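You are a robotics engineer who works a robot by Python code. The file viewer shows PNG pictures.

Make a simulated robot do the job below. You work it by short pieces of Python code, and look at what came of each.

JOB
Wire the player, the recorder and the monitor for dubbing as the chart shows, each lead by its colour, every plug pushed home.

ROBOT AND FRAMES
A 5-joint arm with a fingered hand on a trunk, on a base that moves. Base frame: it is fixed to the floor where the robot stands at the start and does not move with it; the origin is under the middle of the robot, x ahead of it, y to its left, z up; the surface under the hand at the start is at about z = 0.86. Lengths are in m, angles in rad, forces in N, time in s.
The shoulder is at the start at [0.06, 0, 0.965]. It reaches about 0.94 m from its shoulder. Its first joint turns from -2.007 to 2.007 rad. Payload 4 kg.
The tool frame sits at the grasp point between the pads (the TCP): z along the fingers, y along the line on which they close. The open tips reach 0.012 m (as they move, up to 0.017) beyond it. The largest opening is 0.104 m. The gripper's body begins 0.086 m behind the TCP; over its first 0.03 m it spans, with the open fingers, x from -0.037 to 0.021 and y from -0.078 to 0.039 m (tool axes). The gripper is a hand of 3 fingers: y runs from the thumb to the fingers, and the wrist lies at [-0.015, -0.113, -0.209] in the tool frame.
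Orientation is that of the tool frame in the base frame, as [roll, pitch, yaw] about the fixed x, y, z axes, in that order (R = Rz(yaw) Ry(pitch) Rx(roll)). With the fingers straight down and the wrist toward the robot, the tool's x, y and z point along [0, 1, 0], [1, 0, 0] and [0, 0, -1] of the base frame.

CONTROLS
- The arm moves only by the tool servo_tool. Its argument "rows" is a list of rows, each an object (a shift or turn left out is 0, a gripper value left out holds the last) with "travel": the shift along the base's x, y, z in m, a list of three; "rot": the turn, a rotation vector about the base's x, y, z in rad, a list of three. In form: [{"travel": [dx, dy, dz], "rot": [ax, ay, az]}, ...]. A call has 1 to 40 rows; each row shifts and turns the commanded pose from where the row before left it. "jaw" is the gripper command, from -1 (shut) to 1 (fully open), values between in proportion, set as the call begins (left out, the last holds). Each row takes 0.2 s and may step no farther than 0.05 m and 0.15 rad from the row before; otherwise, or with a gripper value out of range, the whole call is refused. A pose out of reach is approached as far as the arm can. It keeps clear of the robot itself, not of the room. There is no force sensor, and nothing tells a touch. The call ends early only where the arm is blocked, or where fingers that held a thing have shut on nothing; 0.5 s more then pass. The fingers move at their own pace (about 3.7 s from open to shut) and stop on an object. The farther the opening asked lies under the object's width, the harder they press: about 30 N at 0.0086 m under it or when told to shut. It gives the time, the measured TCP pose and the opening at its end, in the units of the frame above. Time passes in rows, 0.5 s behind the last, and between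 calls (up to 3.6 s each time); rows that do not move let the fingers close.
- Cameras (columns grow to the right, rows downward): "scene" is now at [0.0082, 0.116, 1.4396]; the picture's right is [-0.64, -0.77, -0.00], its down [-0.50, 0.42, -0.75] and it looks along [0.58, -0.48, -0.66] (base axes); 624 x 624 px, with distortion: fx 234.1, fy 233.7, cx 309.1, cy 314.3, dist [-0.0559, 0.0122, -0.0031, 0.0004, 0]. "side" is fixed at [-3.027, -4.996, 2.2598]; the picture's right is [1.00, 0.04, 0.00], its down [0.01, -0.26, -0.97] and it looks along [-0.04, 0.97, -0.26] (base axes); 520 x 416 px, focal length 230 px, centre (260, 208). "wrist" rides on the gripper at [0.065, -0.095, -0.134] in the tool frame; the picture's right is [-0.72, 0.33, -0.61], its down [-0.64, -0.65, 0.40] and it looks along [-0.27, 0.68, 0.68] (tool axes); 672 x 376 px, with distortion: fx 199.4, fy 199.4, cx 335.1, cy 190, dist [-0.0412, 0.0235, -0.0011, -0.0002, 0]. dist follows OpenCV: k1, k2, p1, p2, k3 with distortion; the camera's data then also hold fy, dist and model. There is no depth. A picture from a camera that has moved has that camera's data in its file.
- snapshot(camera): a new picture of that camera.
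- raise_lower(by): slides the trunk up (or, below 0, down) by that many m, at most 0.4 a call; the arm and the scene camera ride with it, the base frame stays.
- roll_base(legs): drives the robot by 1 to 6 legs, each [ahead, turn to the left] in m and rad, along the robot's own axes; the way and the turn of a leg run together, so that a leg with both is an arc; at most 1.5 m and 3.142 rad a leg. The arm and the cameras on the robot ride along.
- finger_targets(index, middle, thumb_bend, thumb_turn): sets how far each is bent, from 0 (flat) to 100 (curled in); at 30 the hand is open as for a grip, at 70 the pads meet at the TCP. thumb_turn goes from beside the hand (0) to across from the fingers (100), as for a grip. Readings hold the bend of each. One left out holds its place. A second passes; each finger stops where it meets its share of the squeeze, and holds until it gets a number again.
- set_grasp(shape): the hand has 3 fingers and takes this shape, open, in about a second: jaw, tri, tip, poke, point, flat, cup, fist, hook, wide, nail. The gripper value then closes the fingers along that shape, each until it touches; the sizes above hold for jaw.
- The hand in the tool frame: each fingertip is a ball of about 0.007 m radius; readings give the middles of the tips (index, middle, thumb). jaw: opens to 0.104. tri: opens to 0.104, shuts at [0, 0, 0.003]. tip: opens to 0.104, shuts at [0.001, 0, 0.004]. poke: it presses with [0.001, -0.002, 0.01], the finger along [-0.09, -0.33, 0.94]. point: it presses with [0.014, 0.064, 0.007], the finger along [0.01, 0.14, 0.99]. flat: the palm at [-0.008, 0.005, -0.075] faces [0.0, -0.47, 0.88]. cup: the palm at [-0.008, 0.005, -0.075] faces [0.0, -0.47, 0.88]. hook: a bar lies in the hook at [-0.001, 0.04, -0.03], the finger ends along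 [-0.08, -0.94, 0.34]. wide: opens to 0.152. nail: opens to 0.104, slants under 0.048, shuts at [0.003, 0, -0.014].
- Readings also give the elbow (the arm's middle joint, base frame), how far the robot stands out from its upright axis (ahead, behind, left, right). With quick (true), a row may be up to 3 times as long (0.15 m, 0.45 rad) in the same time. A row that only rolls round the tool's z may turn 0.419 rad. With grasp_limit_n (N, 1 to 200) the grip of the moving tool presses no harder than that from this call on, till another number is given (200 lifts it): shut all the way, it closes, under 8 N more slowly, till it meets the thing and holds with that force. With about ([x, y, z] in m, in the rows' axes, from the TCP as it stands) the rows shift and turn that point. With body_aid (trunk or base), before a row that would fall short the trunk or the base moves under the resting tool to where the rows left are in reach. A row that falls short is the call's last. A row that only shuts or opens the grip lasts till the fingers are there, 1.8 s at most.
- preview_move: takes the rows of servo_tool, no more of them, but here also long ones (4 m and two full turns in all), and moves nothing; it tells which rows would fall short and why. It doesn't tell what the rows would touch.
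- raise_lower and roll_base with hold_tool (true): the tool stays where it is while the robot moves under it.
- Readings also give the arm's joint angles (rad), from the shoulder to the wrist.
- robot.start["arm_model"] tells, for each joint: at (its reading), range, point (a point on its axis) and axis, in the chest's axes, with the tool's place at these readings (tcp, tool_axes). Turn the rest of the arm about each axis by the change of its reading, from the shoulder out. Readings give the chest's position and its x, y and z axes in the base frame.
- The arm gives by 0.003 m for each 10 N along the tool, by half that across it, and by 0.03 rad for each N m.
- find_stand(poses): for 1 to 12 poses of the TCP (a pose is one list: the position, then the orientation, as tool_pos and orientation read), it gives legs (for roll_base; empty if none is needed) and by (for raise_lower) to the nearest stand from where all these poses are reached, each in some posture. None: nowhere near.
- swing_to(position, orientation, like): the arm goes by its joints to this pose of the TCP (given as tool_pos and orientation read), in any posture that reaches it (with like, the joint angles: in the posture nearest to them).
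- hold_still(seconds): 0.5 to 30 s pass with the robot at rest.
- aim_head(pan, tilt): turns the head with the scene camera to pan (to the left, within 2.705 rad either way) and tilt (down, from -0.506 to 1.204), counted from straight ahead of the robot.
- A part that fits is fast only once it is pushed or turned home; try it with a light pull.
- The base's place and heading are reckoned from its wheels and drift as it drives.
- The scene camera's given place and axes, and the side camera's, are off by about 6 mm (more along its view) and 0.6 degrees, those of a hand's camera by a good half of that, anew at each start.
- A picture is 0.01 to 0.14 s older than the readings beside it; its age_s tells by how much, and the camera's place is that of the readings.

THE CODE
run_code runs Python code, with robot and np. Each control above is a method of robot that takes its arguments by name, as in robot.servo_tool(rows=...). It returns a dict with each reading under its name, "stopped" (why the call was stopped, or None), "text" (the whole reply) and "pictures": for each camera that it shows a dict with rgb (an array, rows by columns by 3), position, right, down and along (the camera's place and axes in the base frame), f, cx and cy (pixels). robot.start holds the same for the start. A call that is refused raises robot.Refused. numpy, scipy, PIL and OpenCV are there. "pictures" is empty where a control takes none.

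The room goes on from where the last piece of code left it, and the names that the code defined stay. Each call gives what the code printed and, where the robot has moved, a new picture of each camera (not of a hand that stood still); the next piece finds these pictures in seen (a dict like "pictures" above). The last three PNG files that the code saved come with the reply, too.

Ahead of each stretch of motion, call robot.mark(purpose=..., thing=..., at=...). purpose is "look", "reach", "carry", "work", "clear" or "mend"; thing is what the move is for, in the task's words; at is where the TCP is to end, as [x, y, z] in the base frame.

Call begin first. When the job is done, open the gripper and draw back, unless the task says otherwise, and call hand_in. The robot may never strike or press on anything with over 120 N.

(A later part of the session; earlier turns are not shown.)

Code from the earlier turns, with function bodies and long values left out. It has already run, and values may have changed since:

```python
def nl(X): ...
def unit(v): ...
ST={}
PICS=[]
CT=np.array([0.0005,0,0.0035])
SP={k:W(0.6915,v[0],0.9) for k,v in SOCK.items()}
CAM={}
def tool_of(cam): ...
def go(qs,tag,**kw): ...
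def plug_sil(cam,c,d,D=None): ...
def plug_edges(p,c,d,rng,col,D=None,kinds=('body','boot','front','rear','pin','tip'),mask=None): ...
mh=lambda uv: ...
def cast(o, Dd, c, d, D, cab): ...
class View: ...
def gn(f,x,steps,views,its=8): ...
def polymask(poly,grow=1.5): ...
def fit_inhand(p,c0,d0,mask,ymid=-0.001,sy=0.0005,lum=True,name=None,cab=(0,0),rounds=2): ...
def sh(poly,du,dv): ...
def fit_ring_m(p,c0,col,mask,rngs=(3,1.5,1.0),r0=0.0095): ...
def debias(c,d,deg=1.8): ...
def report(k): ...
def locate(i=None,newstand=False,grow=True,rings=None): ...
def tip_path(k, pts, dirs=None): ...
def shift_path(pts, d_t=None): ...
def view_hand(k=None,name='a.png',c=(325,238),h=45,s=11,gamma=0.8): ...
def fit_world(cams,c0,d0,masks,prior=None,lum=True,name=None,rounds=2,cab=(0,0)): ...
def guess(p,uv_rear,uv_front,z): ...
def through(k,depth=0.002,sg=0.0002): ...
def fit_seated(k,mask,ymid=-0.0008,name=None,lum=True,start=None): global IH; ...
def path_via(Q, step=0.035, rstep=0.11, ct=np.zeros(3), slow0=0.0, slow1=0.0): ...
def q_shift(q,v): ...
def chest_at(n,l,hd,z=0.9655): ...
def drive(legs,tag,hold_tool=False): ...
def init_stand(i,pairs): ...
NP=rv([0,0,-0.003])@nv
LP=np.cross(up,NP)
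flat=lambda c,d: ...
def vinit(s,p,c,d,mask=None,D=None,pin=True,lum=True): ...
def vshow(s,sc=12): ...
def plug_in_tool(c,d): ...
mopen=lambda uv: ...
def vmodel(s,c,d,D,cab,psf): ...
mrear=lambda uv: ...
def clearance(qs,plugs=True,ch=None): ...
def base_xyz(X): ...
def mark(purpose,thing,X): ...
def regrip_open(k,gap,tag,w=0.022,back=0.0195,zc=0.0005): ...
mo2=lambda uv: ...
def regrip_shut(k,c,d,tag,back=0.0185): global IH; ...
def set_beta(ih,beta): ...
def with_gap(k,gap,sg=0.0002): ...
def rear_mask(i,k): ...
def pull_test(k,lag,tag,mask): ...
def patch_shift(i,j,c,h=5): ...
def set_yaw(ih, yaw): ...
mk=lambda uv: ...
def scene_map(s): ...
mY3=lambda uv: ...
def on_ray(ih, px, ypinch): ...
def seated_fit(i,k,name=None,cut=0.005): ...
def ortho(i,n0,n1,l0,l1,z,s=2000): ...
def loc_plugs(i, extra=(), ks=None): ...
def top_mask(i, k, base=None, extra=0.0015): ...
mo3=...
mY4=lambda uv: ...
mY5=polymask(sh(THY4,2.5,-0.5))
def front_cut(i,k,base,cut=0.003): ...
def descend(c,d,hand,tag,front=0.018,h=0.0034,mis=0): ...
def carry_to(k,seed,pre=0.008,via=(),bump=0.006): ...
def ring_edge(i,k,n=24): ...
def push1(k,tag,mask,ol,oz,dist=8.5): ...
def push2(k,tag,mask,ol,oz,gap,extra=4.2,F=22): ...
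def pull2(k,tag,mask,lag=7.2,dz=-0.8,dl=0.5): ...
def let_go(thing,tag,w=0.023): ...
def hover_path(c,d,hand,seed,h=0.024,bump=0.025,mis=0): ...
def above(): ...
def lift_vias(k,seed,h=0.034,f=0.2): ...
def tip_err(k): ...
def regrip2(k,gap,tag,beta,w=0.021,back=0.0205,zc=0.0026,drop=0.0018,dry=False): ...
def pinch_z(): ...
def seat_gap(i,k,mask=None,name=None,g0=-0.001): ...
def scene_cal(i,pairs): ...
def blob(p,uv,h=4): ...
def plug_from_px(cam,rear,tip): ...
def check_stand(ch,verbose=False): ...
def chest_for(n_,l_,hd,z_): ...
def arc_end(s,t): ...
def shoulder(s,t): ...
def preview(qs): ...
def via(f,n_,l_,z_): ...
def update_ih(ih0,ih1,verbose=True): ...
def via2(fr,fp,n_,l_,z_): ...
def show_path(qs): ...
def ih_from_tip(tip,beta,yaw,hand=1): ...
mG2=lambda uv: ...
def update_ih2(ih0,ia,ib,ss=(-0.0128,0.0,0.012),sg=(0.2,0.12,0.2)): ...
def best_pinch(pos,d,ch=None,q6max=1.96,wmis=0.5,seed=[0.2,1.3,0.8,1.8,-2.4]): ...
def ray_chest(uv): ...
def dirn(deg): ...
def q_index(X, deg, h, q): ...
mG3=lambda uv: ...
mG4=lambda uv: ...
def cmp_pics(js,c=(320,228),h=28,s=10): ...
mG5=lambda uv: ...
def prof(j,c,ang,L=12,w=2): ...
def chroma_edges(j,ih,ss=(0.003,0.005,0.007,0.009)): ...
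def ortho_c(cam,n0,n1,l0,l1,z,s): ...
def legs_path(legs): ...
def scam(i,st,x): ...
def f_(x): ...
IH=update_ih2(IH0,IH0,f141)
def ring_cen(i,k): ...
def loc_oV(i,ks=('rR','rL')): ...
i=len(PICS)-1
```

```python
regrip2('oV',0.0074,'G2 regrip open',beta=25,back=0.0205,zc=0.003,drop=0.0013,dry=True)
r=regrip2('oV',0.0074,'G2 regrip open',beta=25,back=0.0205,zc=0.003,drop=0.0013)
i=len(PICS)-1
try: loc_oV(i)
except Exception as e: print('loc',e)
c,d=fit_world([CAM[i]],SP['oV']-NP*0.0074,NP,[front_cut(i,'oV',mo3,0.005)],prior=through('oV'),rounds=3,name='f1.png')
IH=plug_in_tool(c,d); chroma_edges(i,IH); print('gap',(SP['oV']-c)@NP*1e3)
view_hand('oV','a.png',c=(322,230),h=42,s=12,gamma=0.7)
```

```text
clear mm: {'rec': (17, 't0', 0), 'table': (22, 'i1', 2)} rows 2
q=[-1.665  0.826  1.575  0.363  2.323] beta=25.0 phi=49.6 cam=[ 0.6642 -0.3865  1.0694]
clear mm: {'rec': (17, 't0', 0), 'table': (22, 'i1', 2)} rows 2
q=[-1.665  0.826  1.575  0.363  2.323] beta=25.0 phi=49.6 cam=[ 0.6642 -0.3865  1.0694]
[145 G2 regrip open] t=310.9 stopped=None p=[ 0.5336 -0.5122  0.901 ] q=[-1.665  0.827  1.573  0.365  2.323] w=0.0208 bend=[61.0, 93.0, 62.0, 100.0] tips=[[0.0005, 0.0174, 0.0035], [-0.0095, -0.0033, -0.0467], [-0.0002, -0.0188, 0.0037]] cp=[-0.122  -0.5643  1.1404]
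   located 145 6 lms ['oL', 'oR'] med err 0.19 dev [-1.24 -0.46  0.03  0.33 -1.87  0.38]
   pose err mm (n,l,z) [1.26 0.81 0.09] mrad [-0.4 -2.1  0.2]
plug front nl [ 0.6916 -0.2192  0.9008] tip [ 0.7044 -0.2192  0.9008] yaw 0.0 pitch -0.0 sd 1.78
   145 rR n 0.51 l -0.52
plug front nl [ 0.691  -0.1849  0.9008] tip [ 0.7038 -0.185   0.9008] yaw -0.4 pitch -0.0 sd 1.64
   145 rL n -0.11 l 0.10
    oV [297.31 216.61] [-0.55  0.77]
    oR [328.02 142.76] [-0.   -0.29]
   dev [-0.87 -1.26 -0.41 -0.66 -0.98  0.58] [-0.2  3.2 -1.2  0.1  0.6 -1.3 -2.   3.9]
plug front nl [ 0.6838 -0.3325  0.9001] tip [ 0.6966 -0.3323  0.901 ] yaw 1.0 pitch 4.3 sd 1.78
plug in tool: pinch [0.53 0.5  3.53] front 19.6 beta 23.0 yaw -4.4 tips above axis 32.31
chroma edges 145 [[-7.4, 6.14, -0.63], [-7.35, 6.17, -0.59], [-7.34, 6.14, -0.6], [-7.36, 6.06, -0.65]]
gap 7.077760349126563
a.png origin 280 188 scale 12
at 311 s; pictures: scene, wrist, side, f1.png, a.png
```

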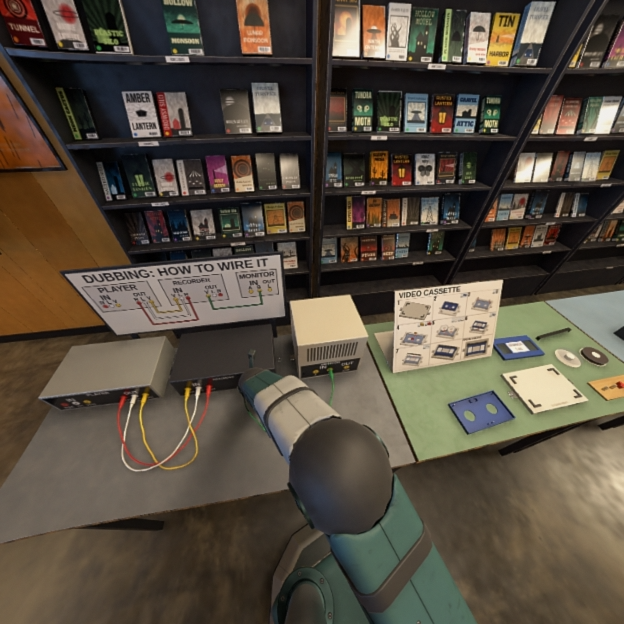

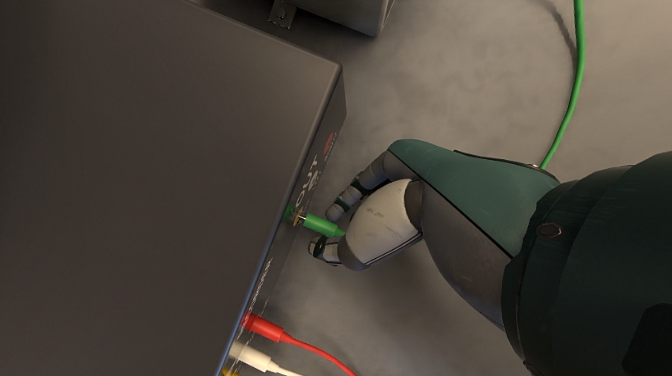

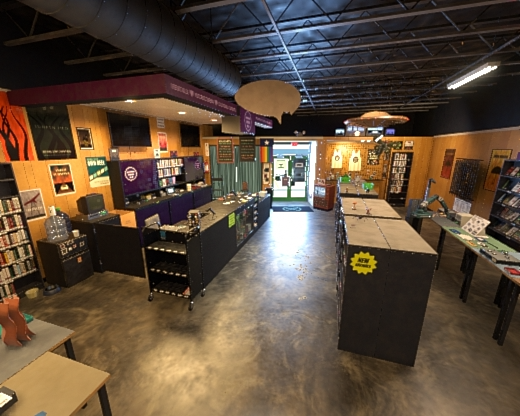

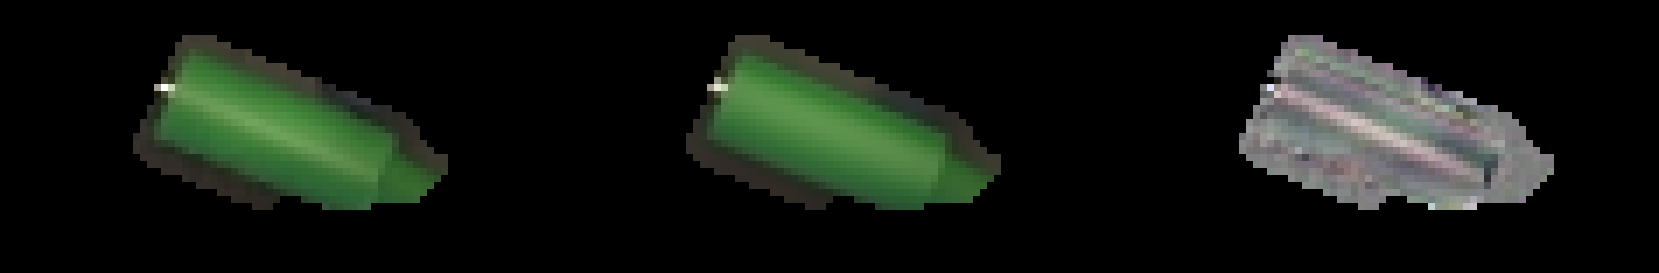

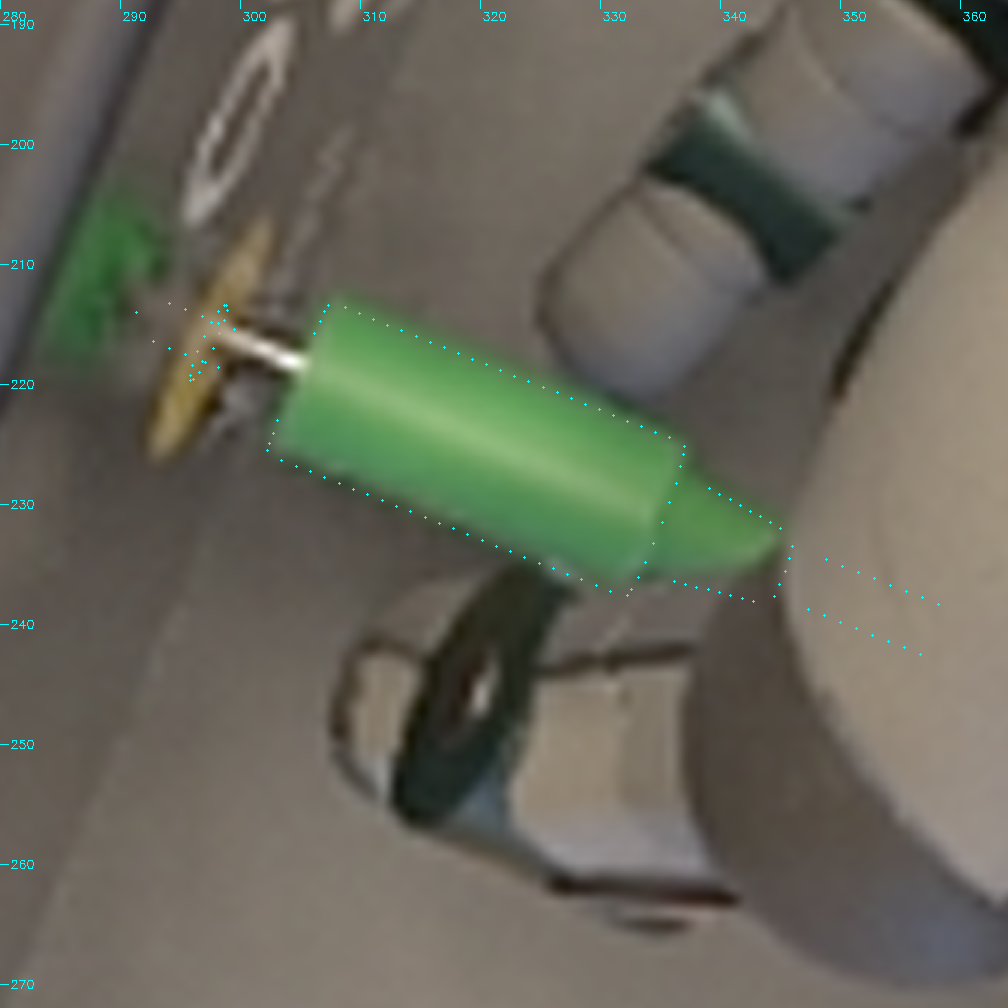

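```python
sh_=nl(ST['RR']@np.array([0,1.2,-0.3]))[0]; sh_[0]=-0.7; print(sh_)
qs=shift_path([tuple(sh_)]); r=go(qs+[qs[-1]]*4,'G2 regrip shut',jaw=-1,grasp_limit_n=8)
i=len(PICS)-1
try: loc_oV(i)
except Exception as e: print('loc',e)
ol,oz,gap=fit_seated('oV',front_cut(i,'oV',mY4,0.005),ymid=-0.0012,start=(SP['oV']-NP*0.0072,NP),name='f1.png'); chroma_edges(i,IH); print(pinch_z())
view_hand('oV','a.png',c=(322,230),h=42,s=12,gamma=0.7)
cmp_pics((122,145,i),c=(318,228))
```

```text
[-0.7    -0.9834 -0.7373]
[146 G2 regrip shut] t=312.3 stopped=None p=[ 0.5324 -0.5124  0.8995] q=[-1.665  0.827  1.576  0.361  2.321] w=0.0071 bend=[67.0, 96.0, 67.0, 100.0] tips=[[0.0012, 0.01, 0.0032], [-0.0086, -0.0032, -0.0516], [-0.0004, -0.0113, 0.0032]] cp=[-0.1219 -0.5644  1.1404]
   located 146 7 lms ['oL', 'oR'] med err 0.21 dev [-0.8  -0.52 -0.45  0.57 -1.26  0.1 ]
   pose err mm (n,l,z) [-0.19  0.66 -0.41] mrad [-0.7 -0.2  0.3]
plug front nl [ 0.6913 -0.2189  0.9008] tip [ 0.7041 -0.2189  0.9008] yaw 0.1 pitch -0.0 sd 1.68
   146 rR n 0.22 l -0.18
plug front nl [ 0.691  -0.1843  0.9008] tip [ 0.7038 -0.1844  0.9008] yaw -0.5 pitch -0.0 sd 1.46
   146 rL n -0.11 l 0.72
    oV [295.51 217.29] [-0.43  0.59]
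    oR [326.19 143.26] [ 0.06 -0.42]
   dev [-0.61 -1.06 -0.12 -0.35 -0.69  0.51] [-0.6  2.8 -0.5 -0.2  0.5 -1.1 -1.4  2.6]
plug front nl [ 0.6839 -0.3324  0.9001] tip [ 0.6966 -0.3323  0.901 ] yaw 0.9 pitch 4.3 sd 1.83
pinch [ 0.7647 -1.1381  3.2916] front 20.5 GAP 7.02 mm pinch off axis l -0.44 z -2.20
chroma edges 146 [[-7.67, 6.11, -0.78], [-7.73, 6.1, -0.82], [-7.71, 6.1, -0.8], [-7.76, 6.0, -0.88]]
3.291625934273854
a.png origin 280 188 scale 12
/tmp/t_.bmp origin 290 200 scale 10
/tmp/t_.bmp origin 290 200 scale 10
/tmp/t_.bmp origin 290 200 scale 10
at 312 s; pictures: scene, wrist, side, f1.png, a.png, cmp.png
```

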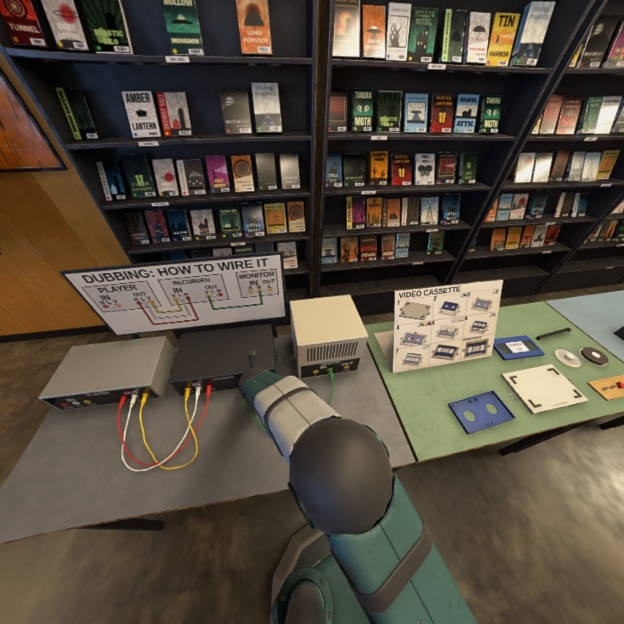

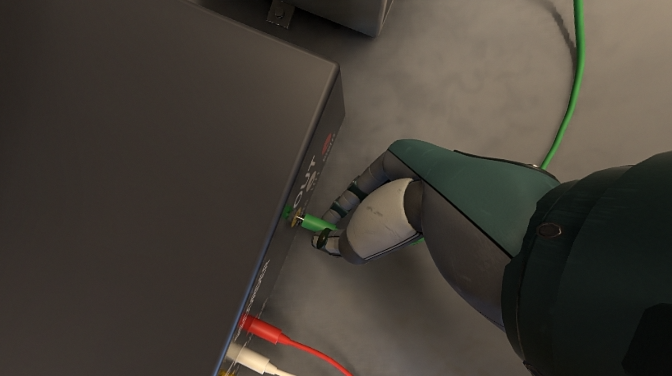

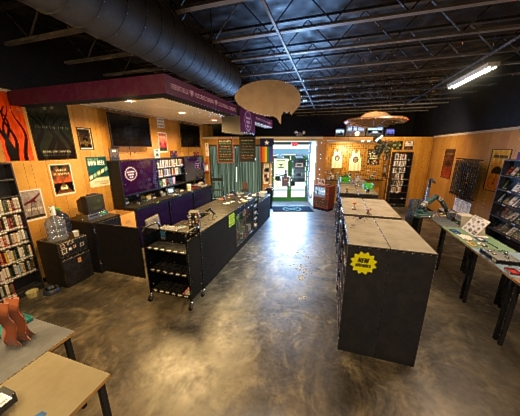

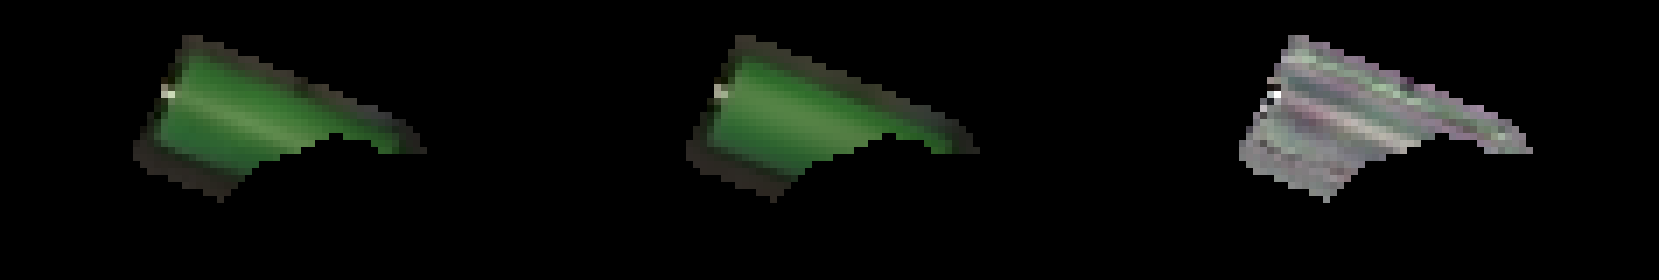

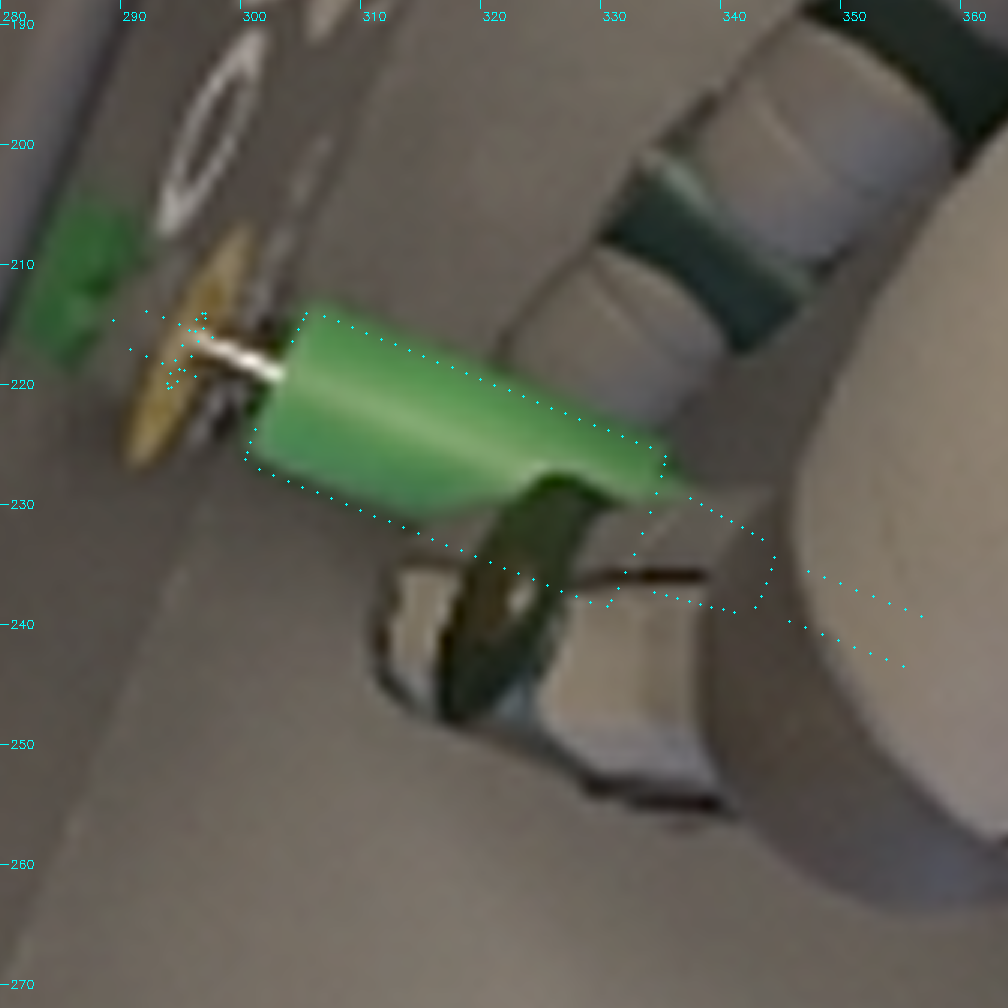

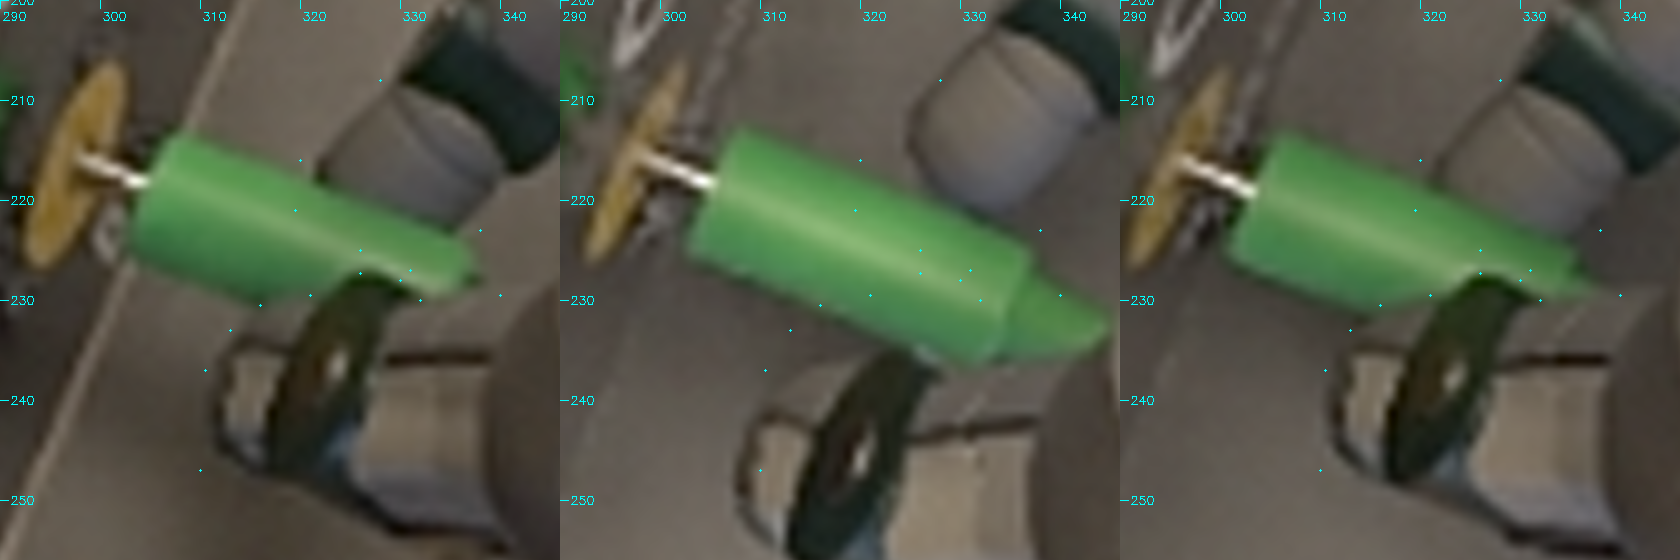

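```python
ol,oz=-1.1,-1.6; dist=7.0
r=go(shift_path([(0.5,-ol*.6,-oz*.6),(2,-ol,-oz),(dist*.5,-ol,-oz),(dist*.75,-ol,-oz),(dist,-ol,-oz)]),'G2 push',grasp_limit_n=16)
i=len(PICS)-1
try: loc_plugs(i,ks=['rR','rL'])
except Exception as e: print('loc',e)
ym=float(ST['tips'][0,1]+ST['tips'][2,1])/2
ol,oz,gap=fit_seated('oV',front_cut(i,'oV',mY4,0.005),ymid=0.5*(ym-0.0009),start=(SP['oV']-NP*0.003-LP*0.0004,NP)); chroma_edges(i,IH); print(pinch_z())
view_hand('oV','a.png',c=(322,228),h=36,s=14,gamma=0.7)
```

```text
[147 G2 push] t=313.8 stopped=None p=[ 0.5364 -0.5117  0.9012] q=[-1.662  0.836  1.55   0.382  2.32 ] w=0.0052 bend=[67.0, 100.0, 67.0, 100.0] tips=[[0.0024, 0.0084, 0.004], [-0.0087, -0.0018, -0.0587], [-0.0014, -0.0109, 0.0035]] cp=[-0.1223 -0.5643  1.1404]
   located 147 4 lms ['oL', 'oR'] med err 0.14 dev [ 0.23 -0.33  0.19  0.35  0.31  0.8 ]
   pose err mm (n,l,z) [-1.64 -0.41  0.04] mrad [-0.9  2.4  0. ]
plug front nl [ 0.6913 -0.2196  0.9008] tip [ 0.7041 -0.2197  0.9008] yaw -0.6 pitch -0.0 sd 1.60
   147 rR n 0.27 l -0.74
plug front nl [ 0.6911 -0.1851  0.9008] tip [ 0.7039 -0.1852  0.9008] yaw -0.6 pitch -0.0 sd 1.43
   147 rL n 0.00 l -0.06
   dev [ 0.2  -0.15  0.02  0.51  0.36  0.33]
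plug front nl [ 0.6885 -0.3324  0.9008] tip [ 0.7013 -0.3322  0.9007] yaw 1.1 pitch -0.4 sd 1.89
pinch [ 1.1864 -1.0466  2.4089] front 19.8 GAP 2.41 mm pinch off axis l -0.44 z 0.18
chroma edges 147 [[-6.37, 6.72, 0.17], [-6.56, 6.91, 0.17], [-6.72, 6.85, 0.07], [-6.68, 6.73, 0.02]]
2.4088613846324525
a.png origin 286 192 scale 14
at 314 s; pictures: scene, wrist, side, a.png
```

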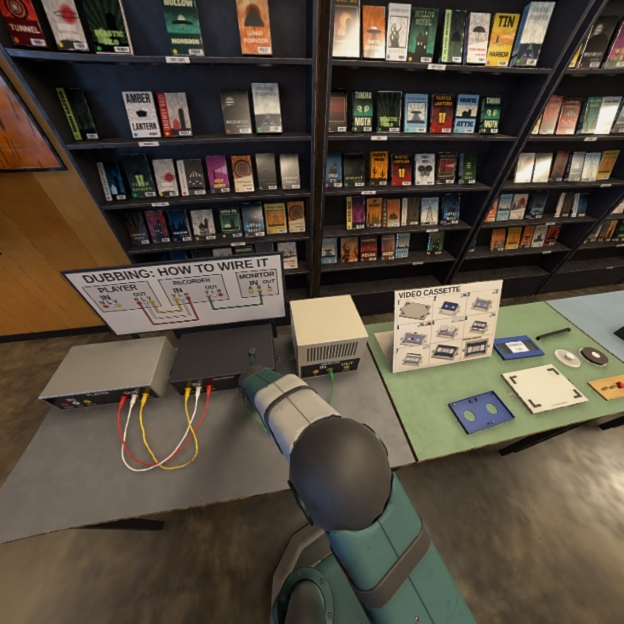

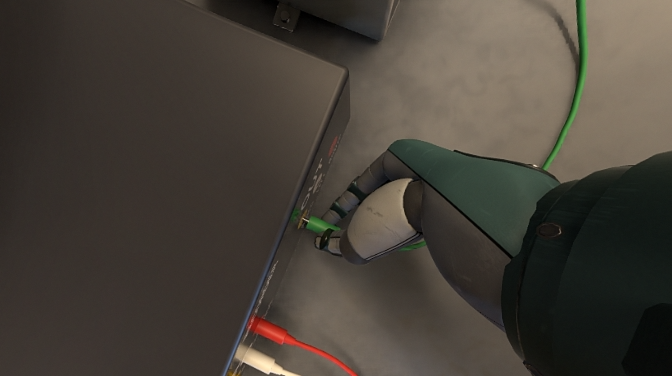

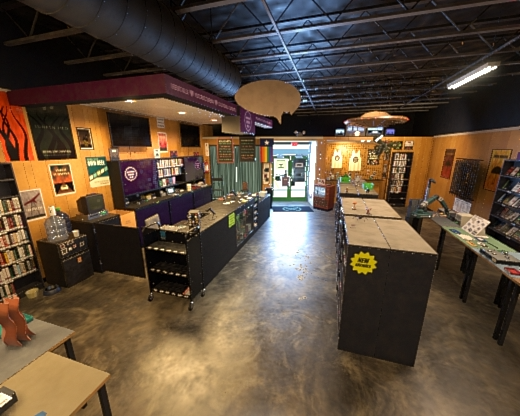

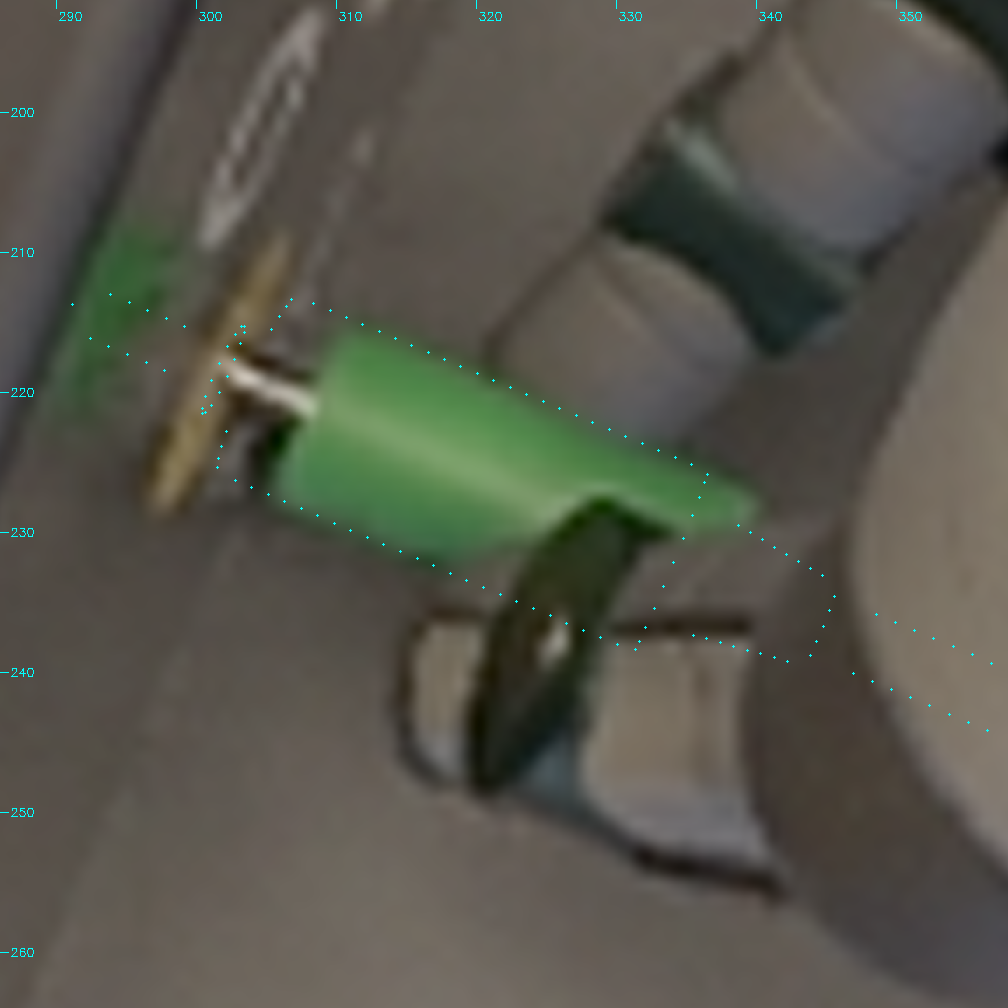

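```python
ol,oz,gap=fit_seated('oV',front_cut(i,'oV',mY5,0.003),ymid=0.5*(ym-0.0009),start=(SP['oV']-NP*0.0058-LP*0.0002,unit(NP+LP*0.02))); chroma_edges(i,IH); print(pinch_z())
view_hand('oV','a.png',c=(322,228),h=36,s=14,gamma=0.7)
cmp_pics((123,124,i),c=(322,228))
for j,k in ((108,'rV'),(109,'rV'),(110,'rV'),(111,'rV'),(122,'mB'),(123,'mB'),(124,'mB'),(125,'mB'),(146,'oV'),(147,'oV')):
    P_,R_=tool_of(CAM[j]); print(j,PICS[j]['tag'],'tool rel',np.round(nl(P_+R_@CT-SP[k])[0]*1e3,2))
```

```text
plug front nl [ 0.6847 -0.3323  0.9007] tip [ 0.6975 -0.3323  0.9008] yaw 0.0 pitch 0.5 sd 1.76
pinch [ 0.9386 -1.0485  2.9248] front 16.0 GAP 6.22 mm pinch off axis l -0.00 z -0.19
chroma edges 147 [[-6.87, 6.74, -0.07], [-6.88, 6.57, -0.16], [-6.85, 6.61, -0.12], [-6.84, 6.52, -0.16]]
2.9247881042735195
a.png origin 286 192 scale 14
/tmp/t_.bmp origin 294 200 scale 10
/tmp/t_.bmp origin 294 200 scale 10
/tmp/t_.bmp origin 294 200 scale 10
108 Y2 regrip shut tool rel [-27.72  -0.79  -2.46]
109 Y2 push tool rel [-23.35   0.14   0.3 ]
110 Y2 home tool rel [-16.97   0.61  -0.84]
111 Y2 pull tool rel [-19.59   0.29  -0.26]
122 G1 regrip shut tool rel [-26.55   0.85  -2.96]
123 G1 push tool rel [-22.5   -0.2   -2.46]
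124 G1 home tool rel [-15.47   0.12  -2.31]
125 G1 pull tool rel [-18.77  -0.13  -2.71]
146 G2 regrip shut tool rel [-27.66  -0.87  -3.26]
147 G2 push tool rel [-22.37  -0.08  -1.45]
at 314 s; pictures: a.png, cmp.png
```

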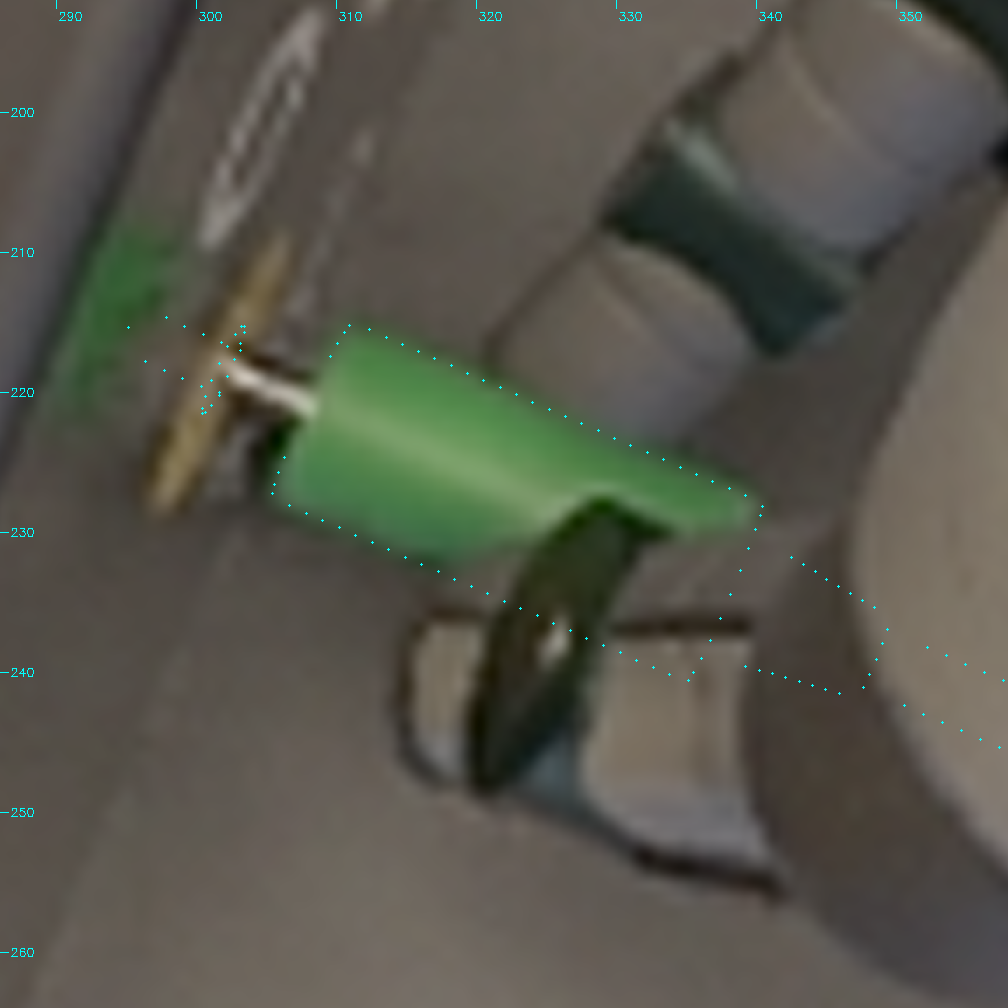

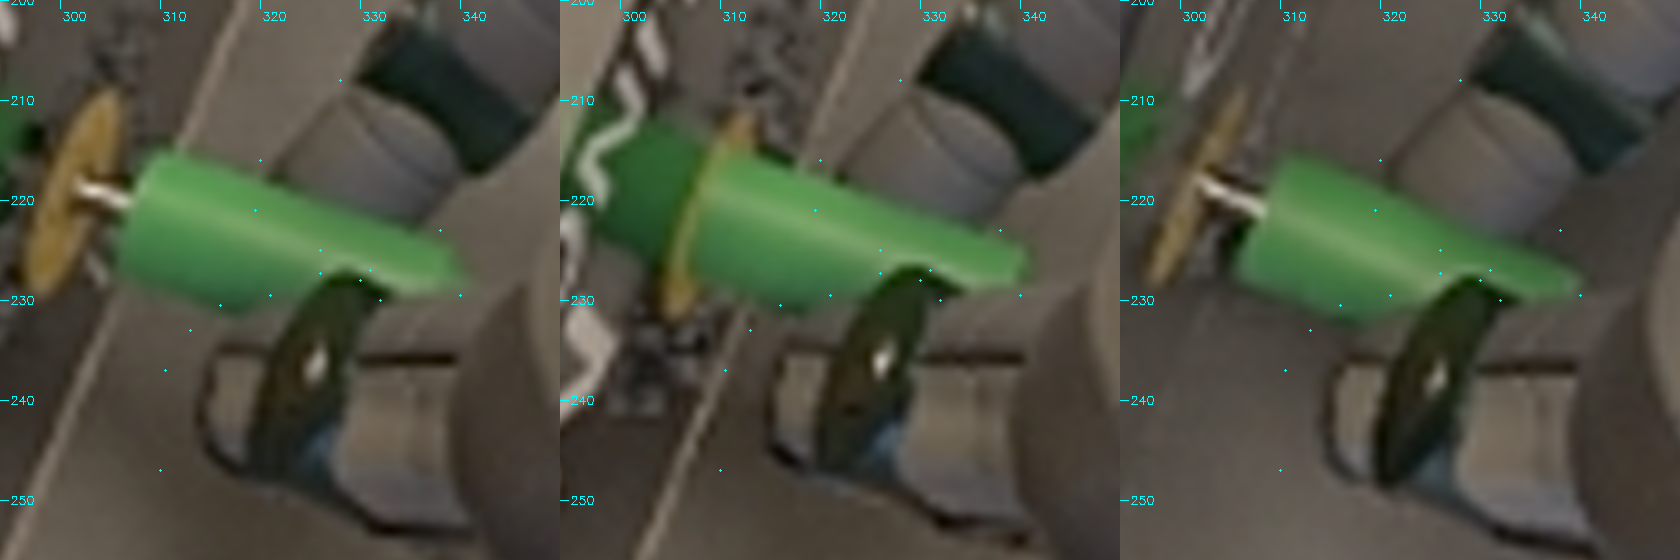

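```python
D=gap+4.0; a,b=-0.85*ol,-0.85*oz; P0=ST['P'].copy()
qs=shift_path([(0.8,a*.7,b*.7),(D*.3,a,b),(D*.55,a,b),(D*.8,a,b),(D,a,b)]); clearance(qs)
r=go(qs,'G2 home',grasp_limit_n=22)
i=len(PICS)-1
try: loc_plugs(i,ks=['rR','rL'])
except Exception as e: print('loc',e)
print('lag added %.1f'%(D-(ST['P']-P0)@NP*1e3))
seat_gap(i,'oV',mY5,g0=0.0003)
ol,oz,gap=fit_seated('oV',mY5,ymid=-0.001,start=(SP['oV']-NP*0.0003,NP))
cmp_pics((124,147,i),c=(322,228))
view_hand('oV','a.png',c=(322,228),h=36,s=14,gamma=0.7)
```

```text
clear mm: {'rec': (4, 'i0', 5), 'table': (23, 'i1', 0)} rows 5
[148 G2 home] t=315.2 stopped=None p=[ 0.5446 -0.5145  0.9007] q=[-1.656  0.855  1.511  0.403  2.311] w=0.0047 bend=[67.0, 100.0, 67.0, 100.0] tips=[[0.0013, 0.0103, 0.0041], [-0.0087, -0.0018, -0.0587], [-0.0013, -0.0115, 0.0016]] cp=[-0.1249 -0.5647  1.1394]
   located 148 0 lms [] med err -1.00 dev [0. 0. 0. 0. 0. 0.]
   pose err mm (n,l,z) [-4.28 -0.27 -0.03] mrad [-1.2  0.3  1.4]
plug front nl [ 0.6899 -0.2202  0.9008] tip [ 0.7027 -0.2203  0.9008] yaw -0.2 pitch -0.0 sd 1.64
   148 rR n -1.19 l -1.47
plug front nl [ 0.6895 -0.1859  0.9008] tip [ 0.7023 -0.1861  0.9008] yaw -0.4 pitch 0.0 sd 1.38
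   148 rL n -1.64 l -0.99
   dev [-1.3   0.26 -0.13 -0.02 -0.82  1.08]
lag added 3.0
plug front nl [ 0.6909 -0.3323  0.9008] tip [ 0.7037 -0.3323  0.9008] yaw -0.1 pitch -0.0 sd 1.86
oV seated gap 0.03 mm
plug front nl [ 0.6907 -0.3323  0.9008] tip [ 0.7034 -0.3324  0.9004] yaw -0.1 pitch -2.1 sd 1.82
pinch [ 1.2223 -1.0364  2.3587] front 14.8 GAP 0.23 mm pinch off axis l 0.04 z 0.61
/tmp/t_.bmp origin 294 200 scale 10
/tmp/t_.bmp origin 294 200 scale 10
/tmp/t_.bmp origin 294 200 scale 10
a.png origin 286 192 scale 14
at 315 s; pictures: scene, wrist, side, cmp.png, a.png
```

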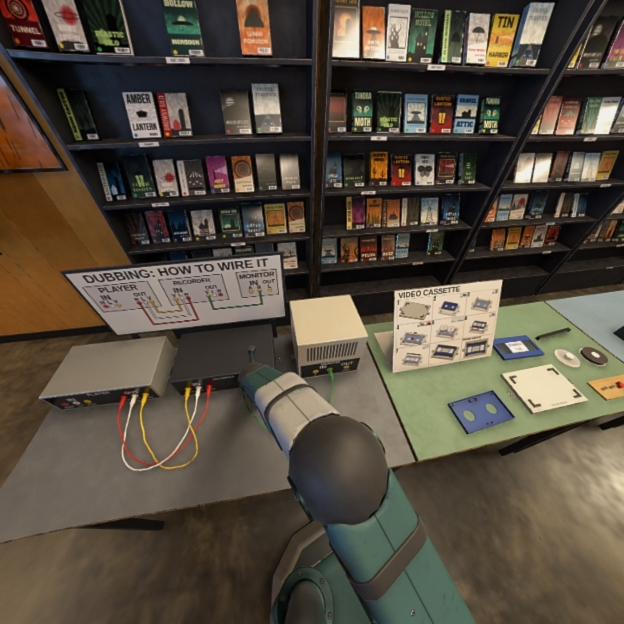

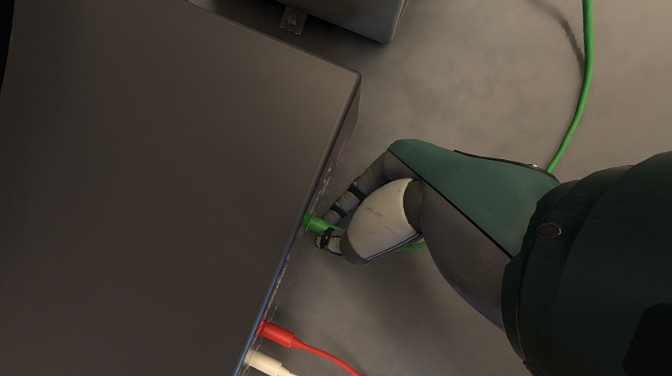

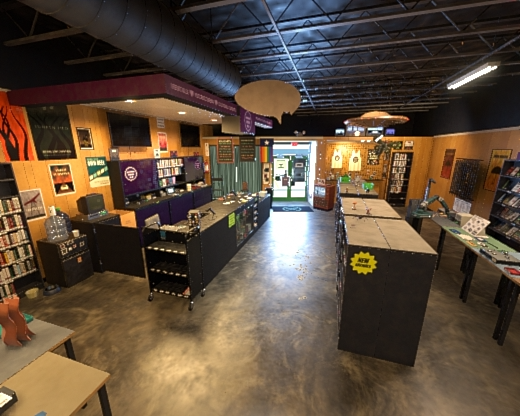

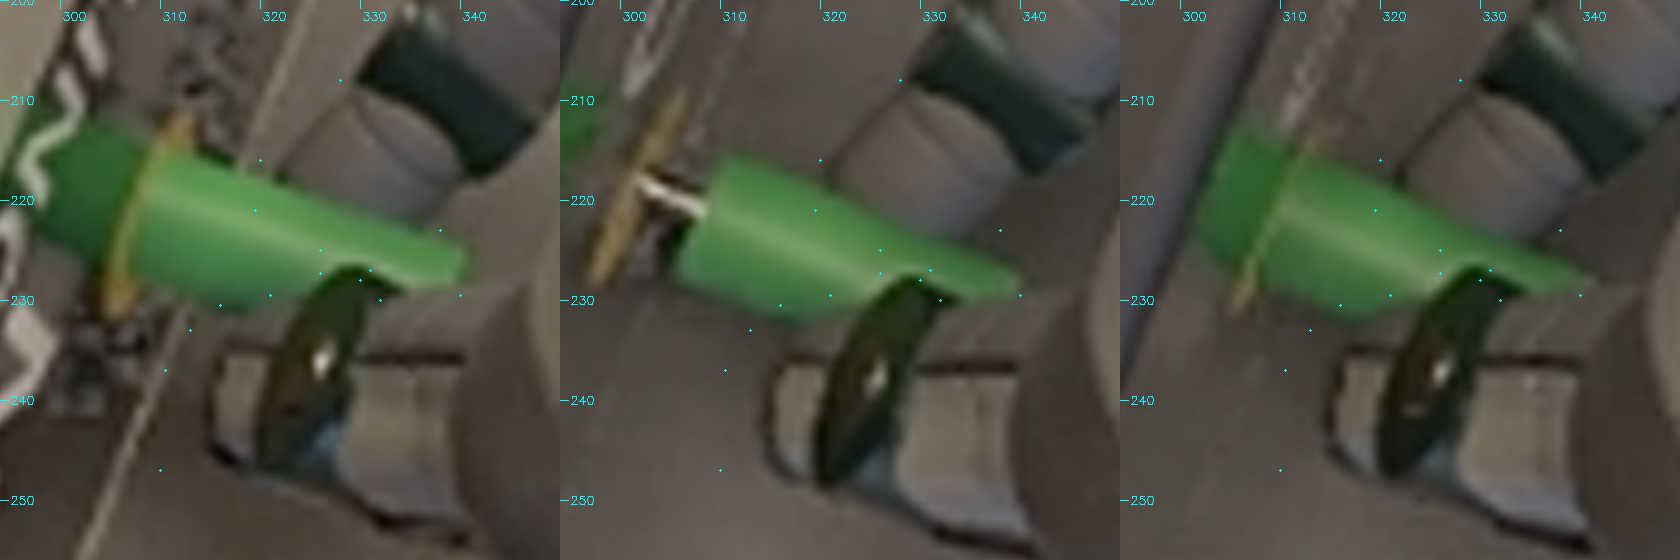

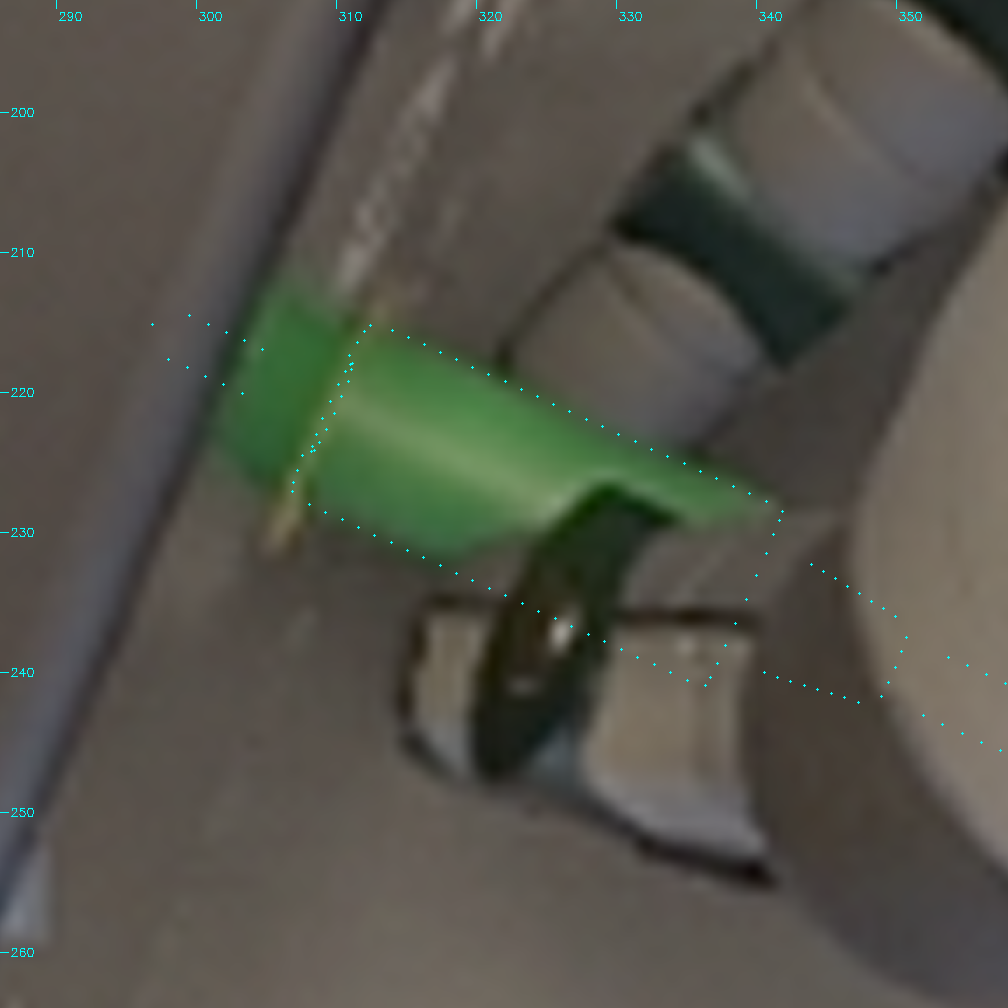

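```python
P0=ST['P'].copy()
pull2('oV','G2 pull',mY4,dz=0,dl=0)
i=len(PICS)-1
try: loc_plugs(i,ks=['rR','rL'])
except Exception as e: print('loc',e)
print('hand went back',(ST['P']-P0)@NP*1e3)
seat_gap(i,'oV',mY4,g0=0)
cmp_pics((125,148,i),c=(322,228))
```

```text
[149 G2 pull] t=316.6 stopped=None p=[ 0.5409 -0.5138  0.9008] q=[-1.66   0.841  1.539  0.382  2.316] w=0.0075 bend=[67.0, 99.0, 67.0, 100.0] tips=[[0.0013, 0.0103, 0.0041], [-0.009, -0.0029, -0.0562], [0.0012, -0.0128, 0.0028]] cp=[-0.1226 -0.5639  1.1401]
   located 149 3 lms [] med err 0.16 dev [-0.61 -0.69  0.02  0.9  -0.92  0.04]
   pose err mm (n,l,z) [ 6.04  0.12 -0.29] mrad [ 2.  -3.4 -1.2]
plug front nl [ 0.6912 -0.3323  0.9008] tip [ 0.704  -0.3323  0.9008] yaw -0.0 pitch -0.0 sd 1.93
oV seated gap -0.30 mm
plug front nl [ 0.6912 -0.219   0.9008] tip [ 0.704  -0.2191  0.9008] yaw -0.4 pitch 0.0 sd 1.71
   149 rR n 0.17 l -0.19
plug front nl [ 0.691  -0.1844  0.9008] tip [ 0.7038 -0.1846  0.9008] yaw -0.7 pitch 0.0 sd 1.52
   149 rL n -0.10 l 0.66
   dev [-0.72 -0.64  0.23  1.21 -0.27 -0.  ]
hand went back -3.564027916418007
plug front nl [ 0.6912 -0.3323  0.9008] tip [ 0.704  -0.3324  0.9008] yaw -0.0 pitch -0.0 sd 1.92
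oV seated gap -0.30 mm
/tmp/t_.bmp origin 294 200 scale 10
/tmp/t_.bmp origin 294 200 scale 10
/tmp/t_.bmp origin 294 200 scale 10
at 317 s; pictures: scene, wrist, side, cmp.png
```

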